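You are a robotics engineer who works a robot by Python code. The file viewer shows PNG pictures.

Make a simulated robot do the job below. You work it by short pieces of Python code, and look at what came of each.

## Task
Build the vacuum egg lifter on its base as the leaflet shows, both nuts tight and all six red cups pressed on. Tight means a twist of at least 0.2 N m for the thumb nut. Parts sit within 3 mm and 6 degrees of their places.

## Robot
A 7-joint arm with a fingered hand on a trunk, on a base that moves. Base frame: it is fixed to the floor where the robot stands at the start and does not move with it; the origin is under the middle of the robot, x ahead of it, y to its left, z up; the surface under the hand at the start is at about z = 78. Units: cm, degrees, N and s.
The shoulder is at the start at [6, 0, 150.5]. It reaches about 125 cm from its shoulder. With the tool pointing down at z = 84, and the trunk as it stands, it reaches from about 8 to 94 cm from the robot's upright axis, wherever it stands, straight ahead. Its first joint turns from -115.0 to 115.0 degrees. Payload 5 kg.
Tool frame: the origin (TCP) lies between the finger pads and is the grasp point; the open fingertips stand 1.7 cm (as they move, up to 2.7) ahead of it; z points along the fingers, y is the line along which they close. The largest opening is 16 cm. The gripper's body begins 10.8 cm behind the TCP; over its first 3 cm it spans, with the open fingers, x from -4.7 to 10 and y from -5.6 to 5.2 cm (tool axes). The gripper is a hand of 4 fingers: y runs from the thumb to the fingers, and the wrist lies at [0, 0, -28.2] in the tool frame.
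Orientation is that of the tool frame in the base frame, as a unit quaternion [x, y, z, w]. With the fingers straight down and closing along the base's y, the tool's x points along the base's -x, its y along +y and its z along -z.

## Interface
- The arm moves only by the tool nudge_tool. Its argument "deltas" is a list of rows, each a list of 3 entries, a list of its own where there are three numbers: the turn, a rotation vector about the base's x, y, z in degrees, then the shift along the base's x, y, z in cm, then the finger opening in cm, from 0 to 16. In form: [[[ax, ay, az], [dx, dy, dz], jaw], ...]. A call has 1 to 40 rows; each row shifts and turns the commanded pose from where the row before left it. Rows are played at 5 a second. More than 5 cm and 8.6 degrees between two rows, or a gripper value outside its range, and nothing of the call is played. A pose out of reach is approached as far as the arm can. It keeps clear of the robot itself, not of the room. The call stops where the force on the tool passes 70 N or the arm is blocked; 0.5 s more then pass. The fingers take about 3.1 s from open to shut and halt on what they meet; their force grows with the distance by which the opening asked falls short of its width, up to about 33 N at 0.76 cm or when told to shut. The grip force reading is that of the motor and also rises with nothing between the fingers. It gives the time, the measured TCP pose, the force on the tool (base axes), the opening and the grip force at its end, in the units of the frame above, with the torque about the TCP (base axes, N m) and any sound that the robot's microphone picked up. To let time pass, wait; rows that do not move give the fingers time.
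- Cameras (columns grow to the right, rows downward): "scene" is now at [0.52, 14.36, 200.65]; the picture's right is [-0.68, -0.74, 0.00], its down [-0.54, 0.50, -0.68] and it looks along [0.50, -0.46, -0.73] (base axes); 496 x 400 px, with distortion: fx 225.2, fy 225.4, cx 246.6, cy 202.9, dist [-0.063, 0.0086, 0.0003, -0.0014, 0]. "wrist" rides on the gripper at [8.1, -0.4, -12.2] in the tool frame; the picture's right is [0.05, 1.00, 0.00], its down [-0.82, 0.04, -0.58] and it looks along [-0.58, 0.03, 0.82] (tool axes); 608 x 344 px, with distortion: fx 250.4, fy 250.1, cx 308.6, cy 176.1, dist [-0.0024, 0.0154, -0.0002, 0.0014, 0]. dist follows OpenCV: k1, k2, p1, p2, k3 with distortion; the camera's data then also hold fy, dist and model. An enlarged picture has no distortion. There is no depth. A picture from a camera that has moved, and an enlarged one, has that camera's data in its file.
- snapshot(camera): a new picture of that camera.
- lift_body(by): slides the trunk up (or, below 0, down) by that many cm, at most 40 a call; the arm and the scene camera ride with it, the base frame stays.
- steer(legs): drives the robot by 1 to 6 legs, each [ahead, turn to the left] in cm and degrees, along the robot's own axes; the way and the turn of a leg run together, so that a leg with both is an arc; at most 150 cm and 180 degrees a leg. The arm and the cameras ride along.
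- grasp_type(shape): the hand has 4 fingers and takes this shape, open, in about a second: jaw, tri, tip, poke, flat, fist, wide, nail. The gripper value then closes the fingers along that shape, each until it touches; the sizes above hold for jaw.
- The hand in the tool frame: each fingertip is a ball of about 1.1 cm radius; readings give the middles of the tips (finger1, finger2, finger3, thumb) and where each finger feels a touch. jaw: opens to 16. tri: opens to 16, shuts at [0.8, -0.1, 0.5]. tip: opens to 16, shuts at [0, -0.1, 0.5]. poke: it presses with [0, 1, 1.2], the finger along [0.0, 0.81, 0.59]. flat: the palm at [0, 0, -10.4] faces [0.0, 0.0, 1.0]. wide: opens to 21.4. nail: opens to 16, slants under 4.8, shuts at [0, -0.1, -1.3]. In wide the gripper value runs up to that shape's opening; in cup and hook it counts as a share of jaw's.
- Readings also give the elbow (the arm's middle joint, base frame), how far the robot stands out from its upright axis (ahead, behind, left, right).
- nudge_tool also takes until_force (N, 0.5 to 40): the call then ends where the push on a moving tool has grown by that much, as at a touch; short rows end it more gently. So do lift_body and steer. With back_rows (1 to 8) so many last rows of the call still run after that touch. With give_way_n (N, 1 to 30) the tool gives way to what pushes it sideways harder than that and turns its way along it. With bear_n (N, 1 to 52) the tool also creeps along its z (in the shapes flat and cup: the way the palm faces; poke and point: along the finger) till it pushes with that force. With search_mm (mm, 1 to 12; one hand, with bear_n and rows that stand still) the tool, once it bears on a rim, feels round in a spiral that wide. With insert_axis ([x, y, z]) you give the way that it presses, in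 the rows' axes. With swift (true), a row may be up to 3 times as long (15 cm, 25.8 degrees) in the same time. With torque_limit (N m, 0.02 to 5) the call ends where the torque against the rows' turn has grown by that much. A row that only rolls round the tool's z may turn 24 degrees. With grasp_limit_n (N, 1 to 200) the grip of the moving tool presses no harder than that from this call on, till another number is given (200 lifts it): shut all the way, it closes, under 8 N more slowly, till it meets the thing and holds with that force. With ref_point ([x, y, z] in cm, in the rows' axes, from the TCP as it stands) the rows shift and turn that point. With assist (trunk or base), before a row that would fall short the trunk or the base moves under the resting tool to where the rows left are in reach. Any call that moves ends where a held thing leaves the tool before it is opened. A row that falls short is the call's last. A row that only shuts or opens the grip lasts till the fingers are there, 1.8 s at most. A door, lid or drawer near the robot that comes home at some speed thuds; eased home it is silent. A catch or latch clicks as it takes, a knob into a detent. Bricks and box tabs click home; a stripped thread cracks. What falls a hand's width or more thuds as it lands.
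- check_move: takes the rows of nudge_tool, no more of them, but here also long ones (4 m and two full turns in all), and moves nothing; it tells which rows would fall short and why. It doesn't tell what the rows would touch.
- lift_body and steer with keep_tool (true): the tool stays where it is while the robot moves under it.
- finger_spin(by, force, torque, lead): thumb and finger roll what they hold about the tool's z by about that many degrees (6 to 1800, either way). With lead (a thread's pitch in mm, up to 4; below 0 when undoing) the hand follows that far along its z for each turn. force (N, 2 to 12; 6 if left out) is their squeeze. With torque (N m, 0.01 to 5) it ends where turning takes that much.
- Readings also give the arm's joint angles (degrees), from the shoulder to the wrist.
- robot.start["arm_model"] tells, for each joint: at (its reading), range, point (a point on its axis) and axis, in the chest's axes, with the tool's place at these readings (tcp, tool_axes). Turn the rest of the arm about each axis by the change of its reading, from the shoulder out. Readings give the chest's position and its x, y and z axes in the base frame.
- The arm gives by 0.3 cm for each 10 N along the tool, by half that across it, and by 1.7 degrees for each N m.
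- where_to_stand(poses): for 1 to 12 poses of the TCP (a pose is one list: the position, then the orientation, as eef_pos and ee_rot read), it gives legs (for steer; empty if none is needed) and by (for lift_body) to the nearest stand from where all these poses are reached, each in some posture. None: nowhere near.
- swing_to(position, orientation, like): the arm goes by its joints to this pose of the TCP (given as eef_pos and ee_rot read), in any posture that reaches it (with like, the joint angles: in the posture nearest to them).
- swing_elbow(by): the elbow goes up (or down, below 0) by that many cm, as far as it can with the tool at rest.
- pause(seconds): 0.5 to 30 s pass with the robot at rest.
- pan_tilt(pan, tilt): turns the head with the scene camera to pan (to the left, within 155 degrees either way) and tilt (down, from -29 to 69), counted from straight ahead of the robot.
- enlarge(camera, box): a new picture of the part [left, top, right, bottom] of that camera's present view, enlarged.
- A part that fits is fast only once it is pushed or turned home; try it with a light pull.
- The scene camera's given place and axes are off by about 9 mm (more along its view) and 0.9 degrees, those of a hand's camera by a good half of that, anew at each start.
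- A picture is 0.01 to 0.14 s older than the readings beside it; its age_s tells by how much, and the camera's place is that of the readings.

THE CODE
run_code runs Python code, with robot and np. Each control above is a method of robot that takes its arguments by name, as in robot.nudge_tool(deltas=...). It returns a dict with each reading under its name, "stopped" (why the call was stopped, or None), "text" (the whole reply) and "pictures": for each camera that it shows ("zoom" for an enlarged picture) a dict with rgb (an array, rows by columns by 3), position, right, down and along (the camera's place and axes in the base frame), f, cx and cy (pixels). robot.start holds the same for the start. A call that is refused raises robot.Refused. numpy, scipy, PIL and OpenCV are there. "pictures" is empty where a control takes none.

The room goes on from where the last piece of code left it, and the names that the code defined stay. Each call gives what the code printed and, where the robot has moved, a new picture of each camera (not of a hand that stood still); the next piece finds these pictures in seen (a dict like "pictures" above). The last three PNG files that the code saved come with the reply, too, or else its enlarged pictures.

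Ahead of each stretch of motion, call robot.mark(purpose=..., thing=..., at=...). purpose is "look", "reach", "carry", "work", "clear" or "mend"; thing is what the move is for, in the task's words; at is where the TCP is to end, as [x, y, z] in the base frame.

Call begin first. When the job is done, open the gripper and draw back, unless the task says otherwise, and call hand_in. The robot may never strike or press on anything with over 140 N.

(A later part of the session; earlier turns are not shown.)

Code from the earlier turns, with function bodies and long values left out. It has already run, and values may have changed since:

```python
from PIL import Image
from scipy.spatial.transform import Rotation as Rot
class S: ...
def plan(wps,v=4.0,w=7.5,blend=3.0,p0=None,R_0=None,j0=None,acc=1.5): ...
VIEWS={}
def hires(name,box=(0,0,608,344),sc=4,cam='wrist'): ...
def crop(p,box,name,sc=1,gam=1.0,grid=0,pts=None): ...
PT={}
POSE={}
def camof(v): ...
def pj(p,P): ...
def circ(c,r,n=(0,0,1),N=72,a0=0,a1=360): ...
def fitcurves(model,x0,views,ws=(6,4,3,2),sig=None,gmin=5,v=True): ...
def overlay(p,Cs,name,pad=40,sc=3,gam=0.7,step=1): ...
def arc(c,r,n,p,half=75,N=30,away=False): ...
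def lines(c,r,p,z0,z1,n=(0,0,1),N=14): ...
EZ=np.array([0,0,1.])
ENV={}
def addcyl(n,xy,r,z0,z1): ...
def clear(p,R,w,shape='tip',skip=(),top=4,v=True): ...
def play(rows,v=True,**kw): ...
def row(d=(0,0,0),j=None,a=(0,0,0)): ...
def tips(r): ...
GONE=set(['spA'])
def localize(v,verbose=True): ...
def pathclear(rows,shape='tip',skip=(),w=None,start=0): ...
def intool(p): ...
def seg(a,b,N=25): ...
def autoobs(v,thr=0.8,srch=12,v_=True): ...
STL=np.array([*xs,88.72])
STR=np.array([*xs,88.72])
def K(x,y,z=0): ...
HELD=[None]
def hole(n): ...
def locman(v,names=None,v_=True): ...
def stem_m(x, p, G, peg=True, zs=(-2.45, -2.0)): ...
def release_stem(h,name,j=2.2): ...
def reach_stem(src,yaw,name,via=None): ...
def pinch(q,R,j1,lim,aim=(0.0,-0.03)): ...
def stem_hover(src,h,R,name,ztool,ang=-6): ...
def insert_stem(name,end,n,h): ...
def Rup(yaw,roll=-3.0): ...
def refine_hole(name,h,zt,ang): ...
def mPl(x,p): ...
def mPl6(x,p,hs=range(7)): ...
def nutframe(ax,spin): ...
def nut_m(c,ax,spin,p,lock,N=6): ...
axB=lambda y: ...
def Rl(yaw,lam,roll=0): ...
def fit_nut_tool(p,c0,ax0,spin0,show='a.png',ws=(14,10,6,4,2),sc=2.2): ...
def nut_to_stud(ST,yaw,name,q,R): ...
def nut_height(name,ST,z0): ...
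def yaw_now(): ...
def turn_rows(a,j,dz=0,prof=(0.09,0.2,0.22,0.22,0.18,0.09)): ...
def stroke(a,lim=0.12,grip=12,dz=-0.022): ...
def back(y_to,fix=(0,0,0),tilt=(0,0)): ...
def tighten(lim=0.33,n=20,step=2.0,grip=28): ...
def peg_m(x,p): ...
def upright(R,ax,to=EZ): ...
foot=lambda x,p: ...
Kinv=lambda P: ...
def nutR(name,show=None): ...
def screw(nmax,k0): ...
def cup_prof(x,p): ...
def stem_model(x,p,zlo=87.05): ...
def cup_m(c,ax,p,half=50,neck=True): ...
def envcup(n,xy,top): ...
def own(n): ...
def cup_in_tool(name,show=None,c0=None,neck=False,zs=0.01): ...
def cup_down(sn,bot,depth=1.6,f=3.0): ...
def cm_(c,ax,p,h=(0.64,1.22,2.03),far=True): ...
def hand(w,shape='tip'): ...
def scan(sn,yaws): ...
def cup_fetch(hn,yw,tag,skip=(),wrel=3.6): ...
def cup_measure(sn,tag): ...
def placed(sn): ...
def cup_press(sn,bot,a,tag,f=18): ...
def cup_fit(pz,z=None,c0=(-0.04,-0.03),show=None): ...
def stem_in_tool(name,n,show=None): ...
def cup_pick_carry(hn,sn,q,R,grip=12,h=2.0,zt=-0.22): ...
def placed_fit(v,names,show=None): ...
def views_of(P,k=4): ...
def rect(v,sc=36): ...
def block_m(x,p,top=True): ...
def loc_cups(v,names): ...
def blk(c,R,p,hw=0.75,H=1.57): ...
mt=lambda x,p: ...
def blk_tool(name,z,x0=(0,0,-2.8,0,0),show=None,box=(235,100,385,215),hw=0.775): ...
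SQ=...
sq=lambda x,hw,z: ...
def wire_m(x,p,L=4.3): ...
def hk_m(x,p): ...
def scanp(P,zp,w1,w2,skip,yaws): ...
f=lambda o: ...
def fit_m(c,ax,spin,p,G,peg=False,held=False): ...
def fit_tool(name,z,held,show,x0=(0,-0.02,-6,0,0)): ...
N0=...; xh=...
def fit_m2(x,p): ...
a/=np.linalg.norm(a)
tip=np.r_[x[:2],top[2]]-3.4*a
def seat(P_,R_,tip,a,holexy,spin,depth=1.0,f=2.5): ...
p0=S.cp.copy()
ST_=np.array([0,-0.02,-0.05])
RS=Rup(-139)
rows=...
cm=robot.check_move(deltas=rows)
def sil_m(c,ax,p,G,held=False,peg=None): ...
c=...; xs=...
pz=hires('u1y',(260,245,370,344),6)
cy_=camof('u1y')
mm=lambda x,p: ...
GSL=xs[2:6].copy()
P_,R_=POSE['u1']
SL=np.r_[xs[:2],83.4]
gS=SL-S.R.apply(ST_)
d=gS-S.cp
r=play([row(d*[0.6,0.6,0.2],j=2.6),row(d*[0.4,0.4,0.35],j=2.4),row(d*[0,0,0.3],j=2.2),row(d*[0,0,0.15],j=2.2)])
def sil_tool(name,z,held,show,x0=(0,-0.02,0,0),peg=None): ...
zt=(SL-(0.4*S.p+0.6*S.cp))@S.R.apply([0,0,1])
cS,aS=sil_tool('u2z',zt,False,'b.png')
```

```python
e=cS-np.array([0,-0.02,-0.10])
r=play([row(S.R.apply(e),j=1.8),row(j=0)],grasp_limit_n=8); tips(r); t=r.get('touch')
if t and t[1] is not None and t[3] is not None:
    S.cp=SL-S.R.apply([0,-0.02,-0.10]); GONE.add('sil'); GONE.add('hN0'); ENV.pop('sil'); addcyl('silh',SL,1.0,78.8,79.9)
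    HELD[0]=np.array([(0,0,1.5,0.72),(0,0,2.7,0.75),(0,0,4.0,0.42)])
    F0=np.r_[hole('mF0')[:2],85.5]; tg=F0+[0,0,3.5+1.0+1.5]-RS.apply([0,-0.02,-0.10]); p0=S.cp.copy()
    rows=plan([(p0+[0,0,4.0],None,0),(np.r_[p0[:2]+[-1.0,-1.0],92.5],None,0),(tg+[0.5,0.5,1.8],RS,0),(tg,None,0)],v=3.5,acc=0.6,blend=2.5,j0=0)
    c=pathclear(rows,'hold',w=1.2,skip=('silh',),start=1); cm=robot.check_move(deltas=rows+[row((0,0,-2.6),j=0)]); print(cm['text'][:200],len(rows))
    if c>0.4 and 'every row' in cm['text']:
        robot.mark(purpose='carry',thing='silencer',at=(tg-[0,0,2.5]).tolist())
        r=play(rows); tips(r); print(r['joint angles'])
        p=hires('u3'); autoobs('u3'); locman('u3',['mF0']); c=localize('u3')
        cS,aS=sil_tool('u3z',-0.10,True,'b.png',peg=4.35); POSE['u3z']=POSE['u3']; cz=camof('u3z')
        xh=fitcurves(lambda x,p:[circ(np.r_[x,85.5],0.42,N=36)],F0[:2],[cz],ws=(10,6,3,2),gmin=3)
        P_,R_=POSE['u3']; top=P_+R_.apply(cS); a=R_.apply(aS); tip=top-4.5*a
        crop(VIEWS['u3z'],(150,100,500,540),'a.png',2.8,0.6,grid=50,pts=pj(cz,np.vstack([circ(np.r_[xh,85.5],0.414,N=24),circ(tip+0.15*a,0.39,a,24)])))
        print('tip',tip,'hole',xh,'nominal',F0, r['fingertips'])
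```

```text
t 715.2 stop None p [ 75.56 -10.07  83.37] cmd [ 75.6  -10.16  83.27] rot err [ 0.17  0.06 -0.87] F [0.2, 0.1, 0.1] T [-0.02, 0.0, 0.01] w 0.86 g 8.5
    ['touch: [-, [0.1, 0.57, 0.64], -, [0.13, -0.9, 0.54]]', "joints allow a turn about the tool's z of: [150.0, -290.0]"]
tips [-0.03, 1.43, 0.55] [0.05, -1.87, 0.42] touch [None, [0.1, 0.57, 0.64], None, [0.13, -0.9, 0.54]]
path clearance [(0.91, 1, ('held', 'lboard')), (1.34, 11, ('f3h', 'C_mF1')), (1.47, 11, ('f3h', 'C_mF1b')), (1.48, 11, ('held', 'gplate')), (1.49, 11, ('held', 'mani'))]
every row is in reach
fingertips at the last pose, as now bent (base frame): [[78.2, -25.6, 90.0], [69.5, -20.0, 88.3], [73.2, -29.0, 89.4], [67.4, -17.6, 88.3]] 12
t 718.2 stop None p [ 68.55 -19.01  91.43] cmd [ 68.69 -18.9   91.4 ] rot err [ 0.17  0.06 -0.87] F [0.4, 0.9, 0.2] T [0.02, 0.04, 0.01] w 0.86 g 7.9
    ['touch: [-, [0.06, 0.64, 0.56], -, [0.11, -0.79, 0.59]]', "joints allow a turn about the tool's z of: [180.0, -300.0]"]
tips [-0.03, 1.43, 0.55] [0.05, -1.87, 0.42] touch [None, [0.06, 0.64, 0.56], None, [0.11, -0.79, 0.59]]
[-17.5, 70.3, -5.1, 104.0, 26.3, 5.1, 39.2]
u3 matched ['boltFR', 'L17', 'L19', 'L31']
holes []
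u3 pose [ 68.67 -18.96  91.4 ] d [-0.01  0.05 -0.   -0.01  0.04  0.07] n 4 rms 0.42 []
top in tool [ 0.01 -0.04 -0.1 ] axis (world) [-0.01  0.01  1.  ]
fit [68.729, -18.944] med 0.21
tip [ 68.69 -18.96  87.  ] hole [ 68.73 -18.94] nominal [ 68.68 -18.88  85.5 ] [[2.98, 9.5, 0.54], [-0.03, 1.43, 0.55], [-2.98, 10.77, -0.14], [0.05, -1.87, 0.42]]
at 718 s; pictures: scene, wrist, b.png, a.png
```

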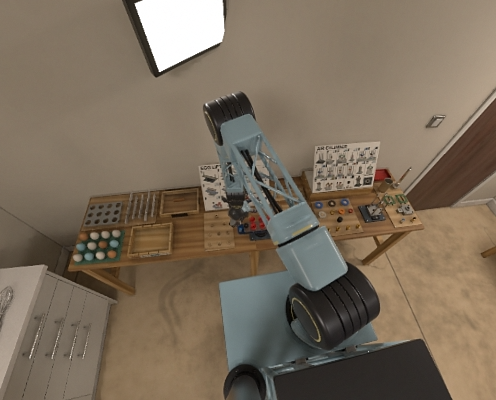

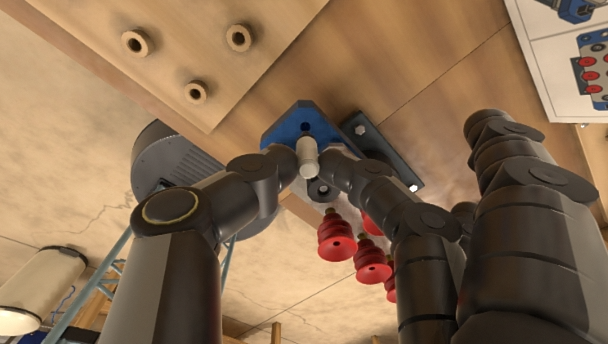

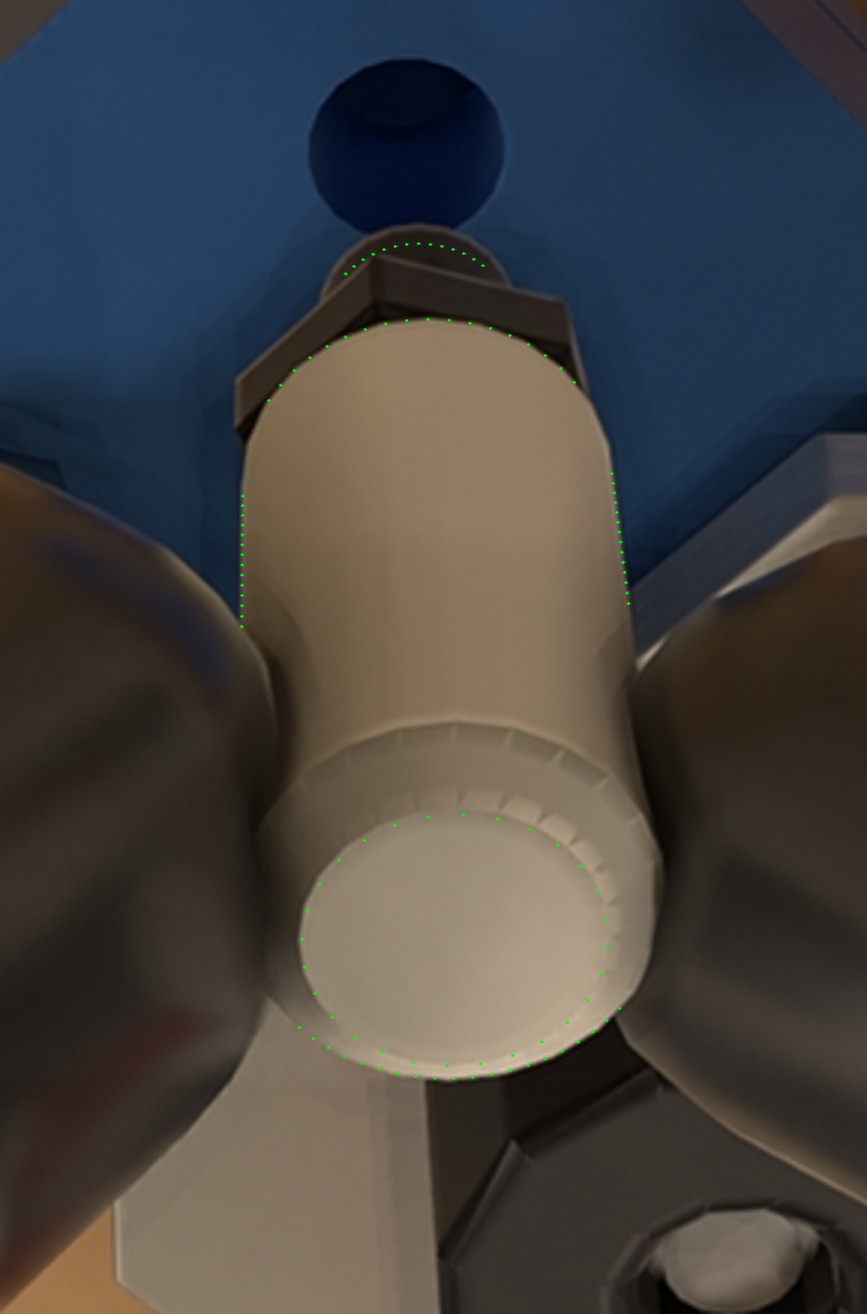

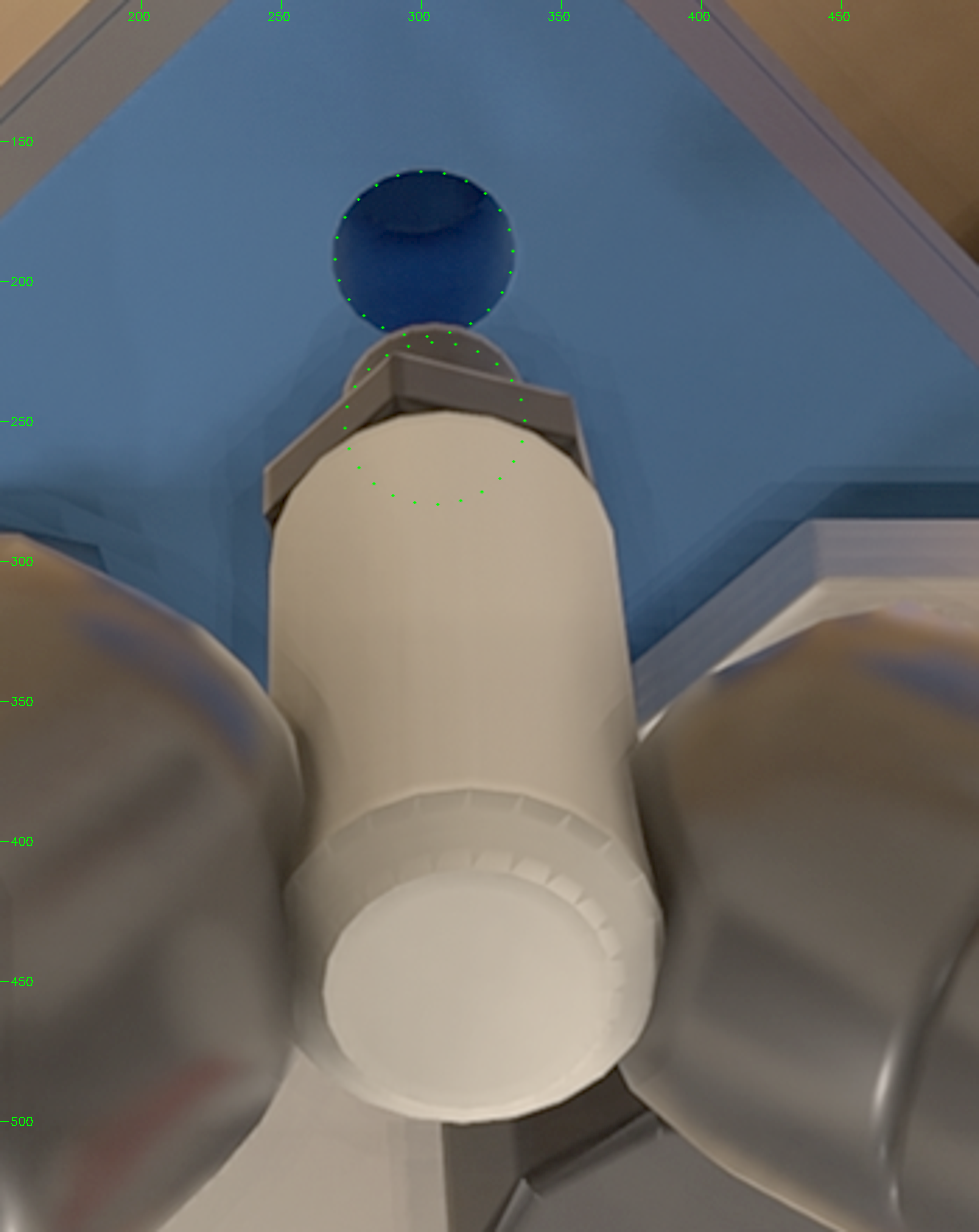

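```python
tip=tip+[0.02,0.02,-0.03]
r=seat(P_,R_,tip,np.array([-0.004,0.004,1.])/np.linalg.norm([-0.004,0.004,1.]),xh,0.0)
pz=hires('u4z',(255,95,365,205),6); crop(pz,(100,100,560,600),'a.png',2.2,0.6,grid=50)
```

```text
seated TCP z about 88.93
[(0.17, 'nf', 'gplate'), (0.35, 'th', 'fitP'), (0.41, 'f3h', 'C_mF1'), (0.52, 'f3h', 'C_mF1b')]
t 722.0 stop stopped in row 14: the force on the tool changed by as much as was asked; the commanded pose now lies on the row's line, as far along as the tool got p [ 68.63 -19.06  88.87] cmd [ 68.63 -19.06  88.87] rot err [-0.06 -0.17 -0.87] F [-1.0, -2.7, 0.3] T [-0.03, -0.04, 0.01] w 0.8 g 7.9
    ['touch: [-, [0.1, 0.59, 0.58], -, [0.13, -0.71, 0.37]]', "joints allow a turn about the tool's z of: [180.0, -300.0]", 'heard: snap', "stopped in row 14: the force on the tool changed by as much as was asked; the commanded pose now lies on the row's line, as far along as the tool got"]
tips [0.05, 1.33, 0.59] [-0.02, -1.6, 0.3] touch [None, [0.1, 0.59, 0.58], None, [0.13, -0.71, 0.37]]
at 722 s; pictures: scene, wrist, a.png
```

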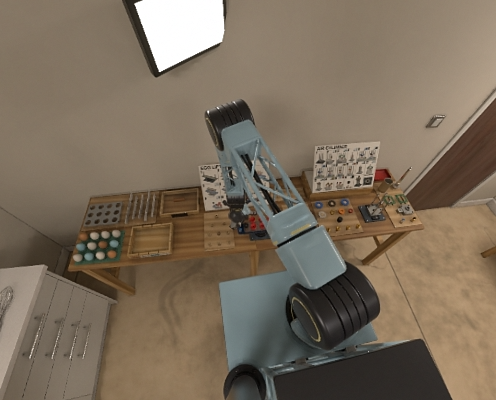

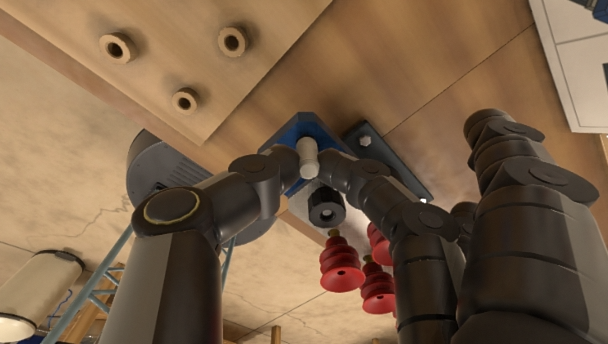

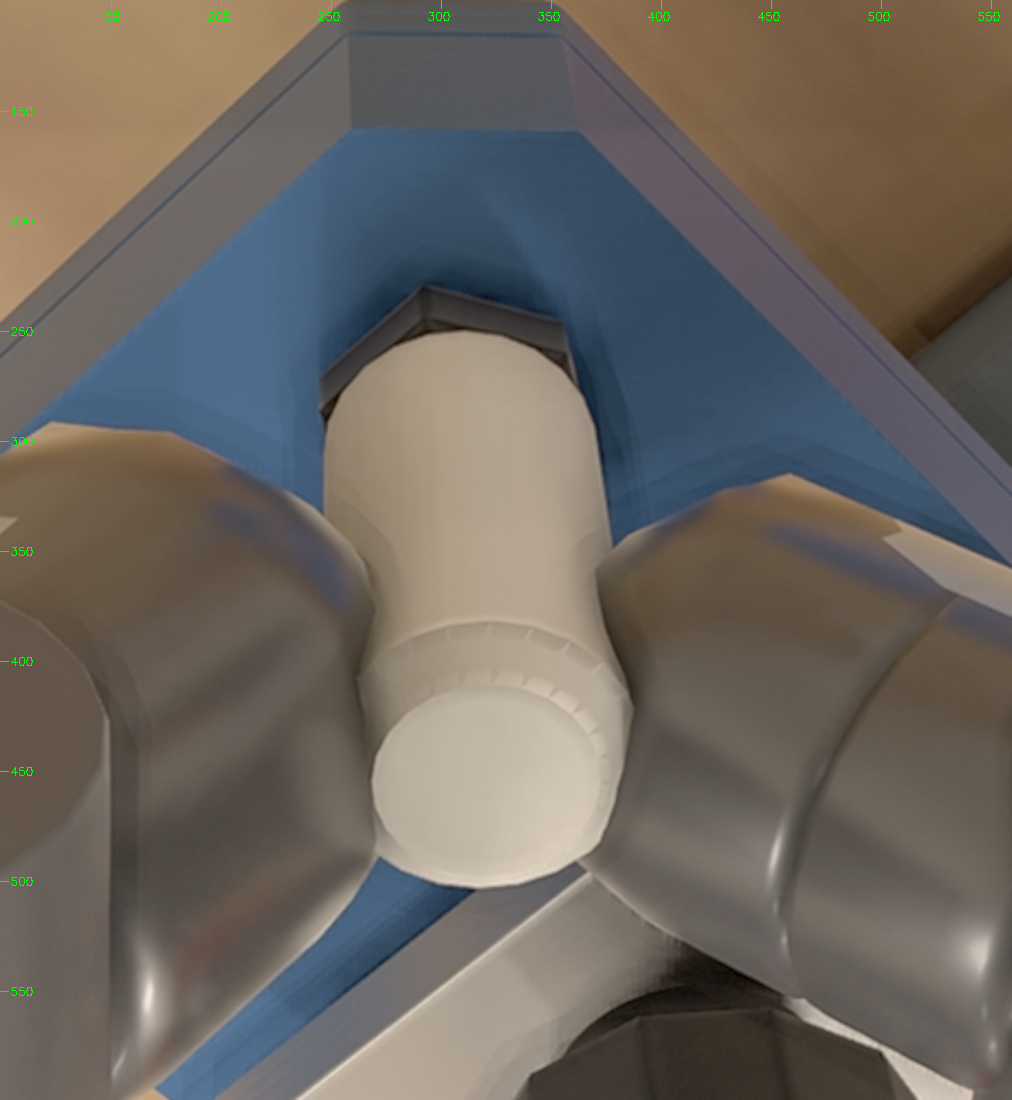

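```python
HELD[0]=None; addcyl('silP',F0,0.72,85.5,89.05)
S.cp=np.r_[F0[:2],89.0]-S.R.apply([0,0.0,-0.12]); p0=S.cp.copy()
end=np.array([66.5,-21.0,107.0])
rows=[row(j=2.3)]+plan([(p0+[0,0,6.0],None,2.4),(end,Rup(-100,0),8.0)],v=3.5,acc=0.6,blend=2.5,j0=2.3)
c=pathclear(rows,'tip',skip=('mani',),start=1); cm=robot.check_move(deltas=rows); print(cm['text'][:60],len(rows))
if c>0.1 and 'every row' in cm['text']:
    robot.mark(purpose='clear',thing='silencer',at=end.tolist())
    r=play(rows[:1]); tips(r)
    if r['width']>1.9:
        r=play(rows[1:]); tips(r)
        p=hires('z1'); autoobs('z1'); c=localize('z1')
        crop(p,(600,100,1900,1376),'a.png',1.0,0.8)
        placed_fit('z1',['mN1','mN2','mN3','mF1','mF2','mF3'],'b.png')
```

```text
path clearance [(0.36, 1, ('nf', 'gplate')), (0.39, 1, ('th', 'fitP')), (0.41, 1, ('th', 'silP')), (0.51, 1, ('f2', 'silP')), (0.67, 1, ('f2', 'gplate'))]
every row is in reach
fingertips at the last pose, as now be 14
t 723.5 stop None p [ 68.6  -18.94  88.79] cmd [ 68.68 -18.89  88.88] rot err [-0.06 -0.17 -0.87] F [0.2, -0.7, 0.5] T [0.02, 0.02, -0.01] w 2.44 g 0.1
    ['mean force: [-0.12, -1.02, 0.47]', "joints allow a turn about the tool's z of: [180.0, -300.0]"]
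tips [-0.07, 2.23, 0.61] [0.04, -2.45, 0.37] touch None
t 726.6 stop None p [ 66.37 -21.18 106.92] cmd [ 66.5 -21.  107. ] rot err [-0.16  0.01 -0.71] F [0.6, 0.0, 0.1] T [-0.03, -0.01, 0.0] w 6.98 g 0.2
    ["joints allow a turn about the tool's z of: [210.0, -250.0]"]
tips [0.0, 4.64, 0.68] [-0.05, -4.66, 0.36] touch None
z1 matched ['pegN1', 'pegN2', 'pegS2', 'L1', 'L2', 'L7', 'L11', 'L12', 'L13', 'L15', 'L16', 'L17', 'L18', 'L19', 'L20', 'L23', 'L24', 'L25', 'L26', 'L30', 'L31', 'L34', 'L35', 'L37', 'L39', 'riv0', 'riv1']
z1 pose [ 66.5  -21.13 106.81] d [ 0.04  0.04 -0.03  0.03  0.01  0.03] n 27 rms 0.48 []
mN1 rim - place [-0.02 -0.15 -0.11] tilt [-1.1 -0.3]
mN2 rim - place [-0.03 -0.25 -0.22] tilt [-0.6  1. ]
mN3 rim - place [-0.03 -0.07  0.07] tilt [-0.2 -0.7]
mF1 rim - place [ 0.02 -0.14 -0.06] tilt [-0.7  0.7]
mF2 rim - place [-0.03 -0.19 -0.09] tilt [-0.2  0.7]
mF3 rim - place [-0.07  0.02  0.2 ] tilt [-0. -1.]
at 727 s; pictures: scene, wrist, a.png
```

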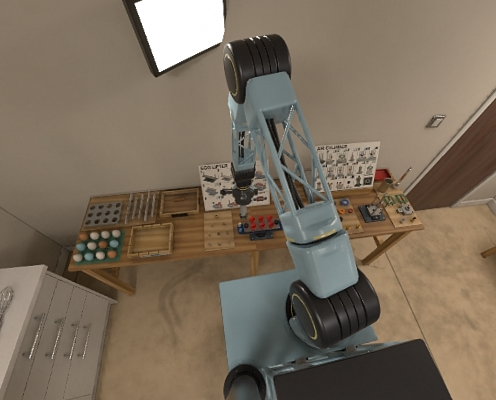

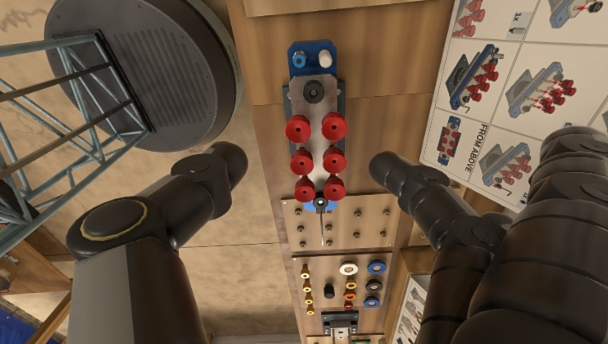

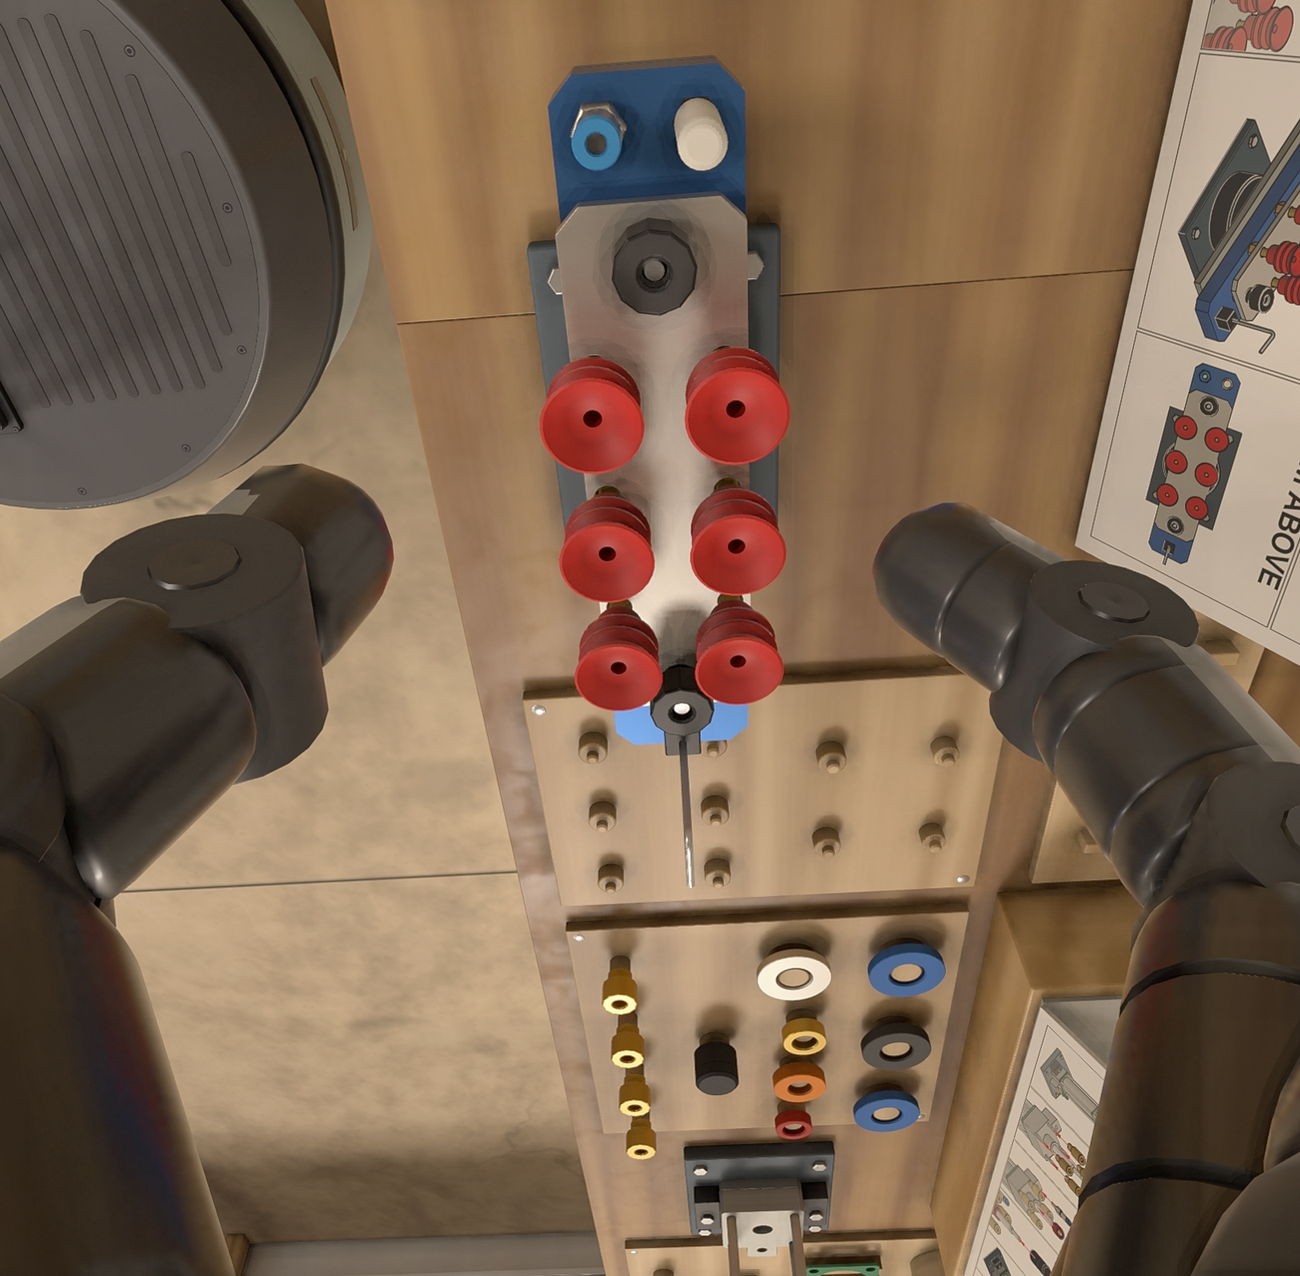

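```python
c=camof('z1'); Cs=[]
for sn in ('mN1','mN2','mN3','mF1','mF2','mF3'):
    h=np.r_[hole(sn)[:2],91.12]; Cs+=[circ(h,1.595,N=28),circ(h-0.59*EZ,0.3,N=8)]
Cs+=[circ(np.r_[N0[:2],87.88],0.71,N=16),circ(np.r_[F0[:2],88.85],0.7,N=16),circ(np.r_[STL[:2],89.08],1.27,N=24),circ(np.r_[STR[:2],89.08],1.27,N=24),seg(SQ+[0,0,1.6],SQ+[0,0,6.6],10),seg(SQ+[0,0,6.7],K(0,-15.0,92.1),6)]
overlay(c,Cs,'a.png',sc=1.7,pad=60,gam=0.8)
z=hires('zs',(60,140,430,270),4,cam='scene'); Image.fromarray(z['rgb']).save('b.png')
Image.fromarray(robot.start['pictures']['scene']['rgb']).resize((1240,1000),Image.BICUBIC).save('c.png')
print([ (e['t'],e['heard']) for e in S.log if e.get('heard')])
```

```text
[(593.9, 'snap'), (609.0, 'snap'), (624.2, 'snap'), (640.1, 'snap'), (655.4, 'snap'), (670.3, 'snap'), (689.1, 'snap'), (705.8, 'snap'), (722.0, 'snap')]
at 727 s; pictures: a.png, b.png, c.png
```

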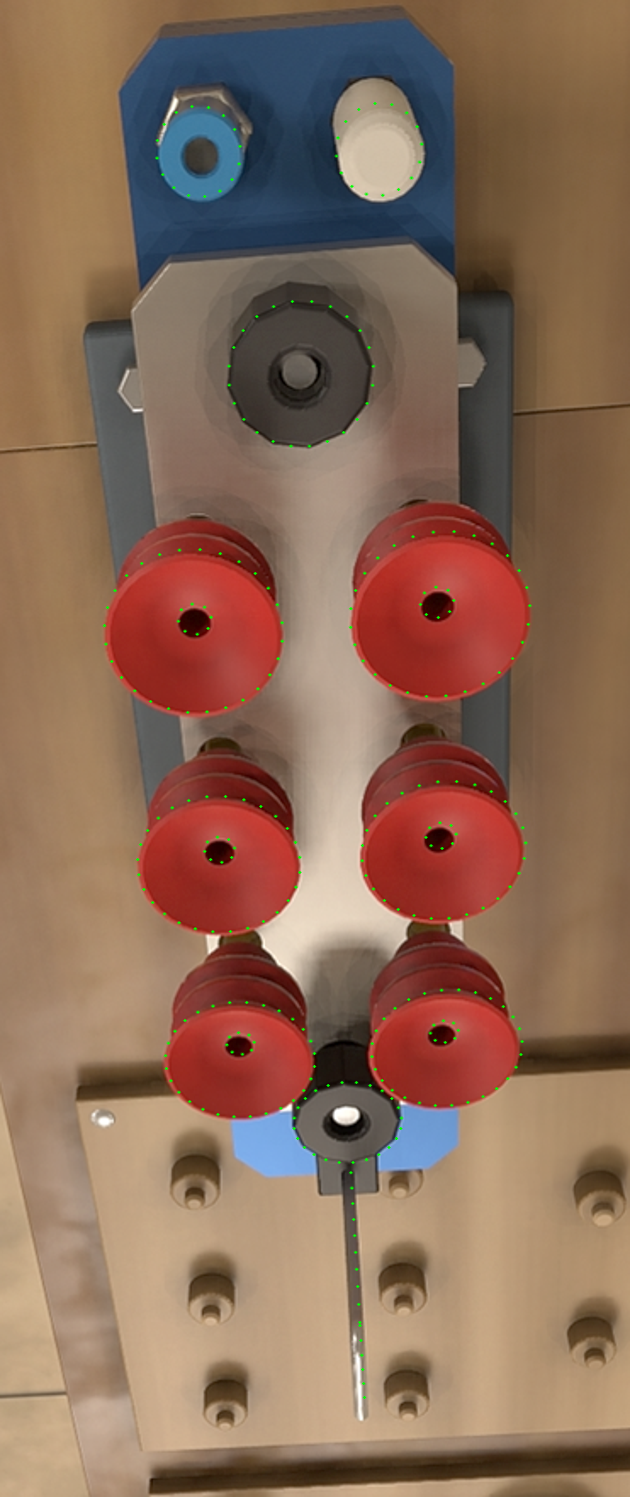

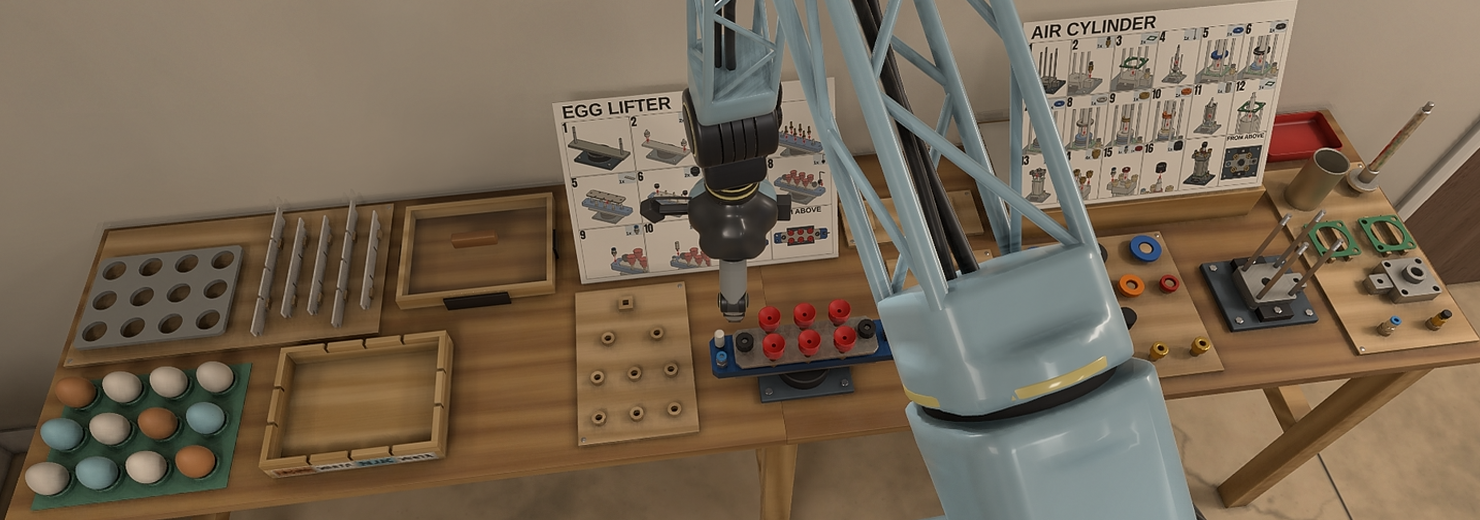

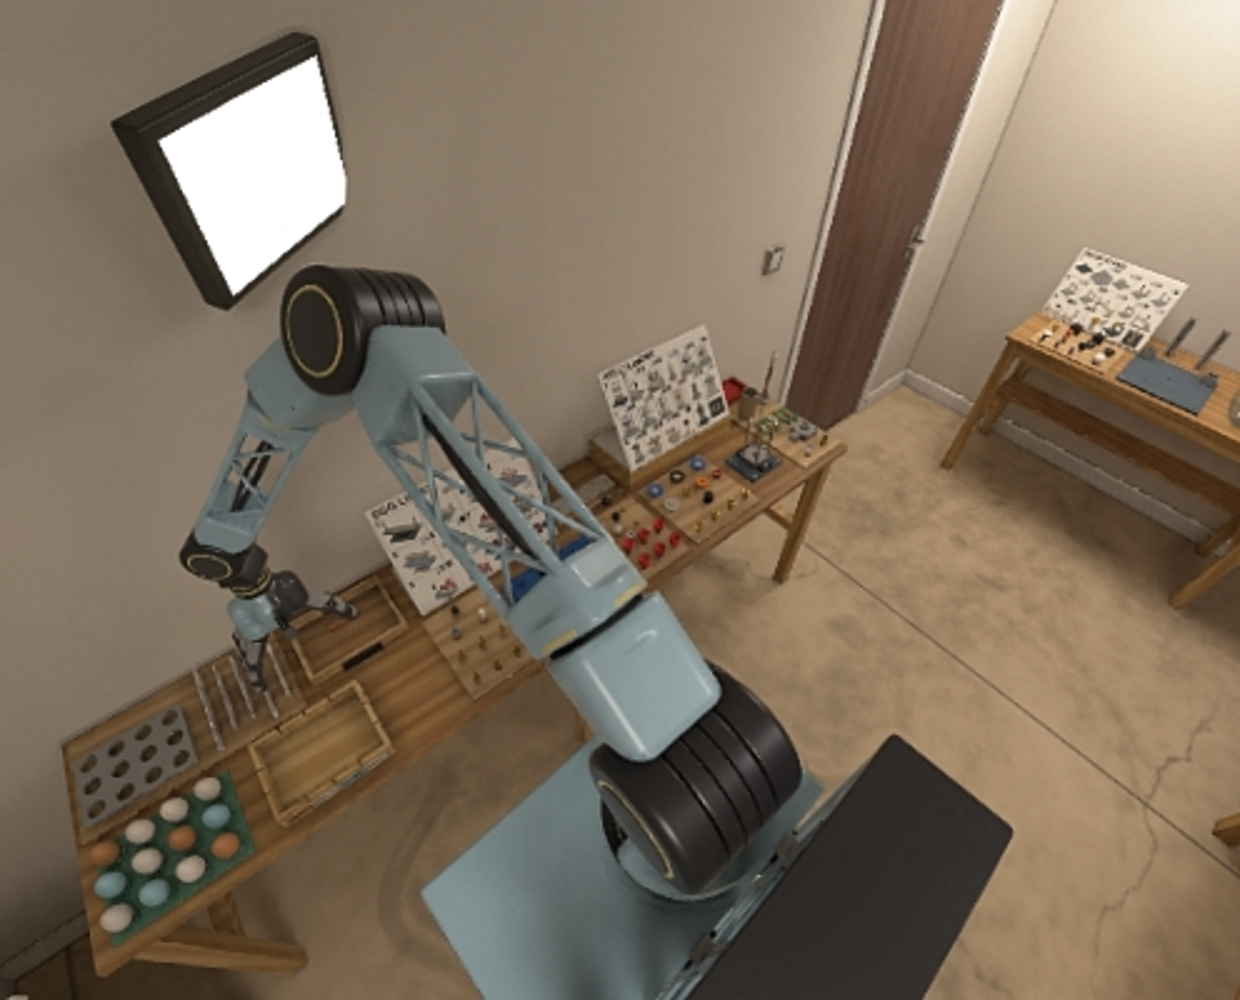

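Request:
hand_in()

```text
Handed in.
```

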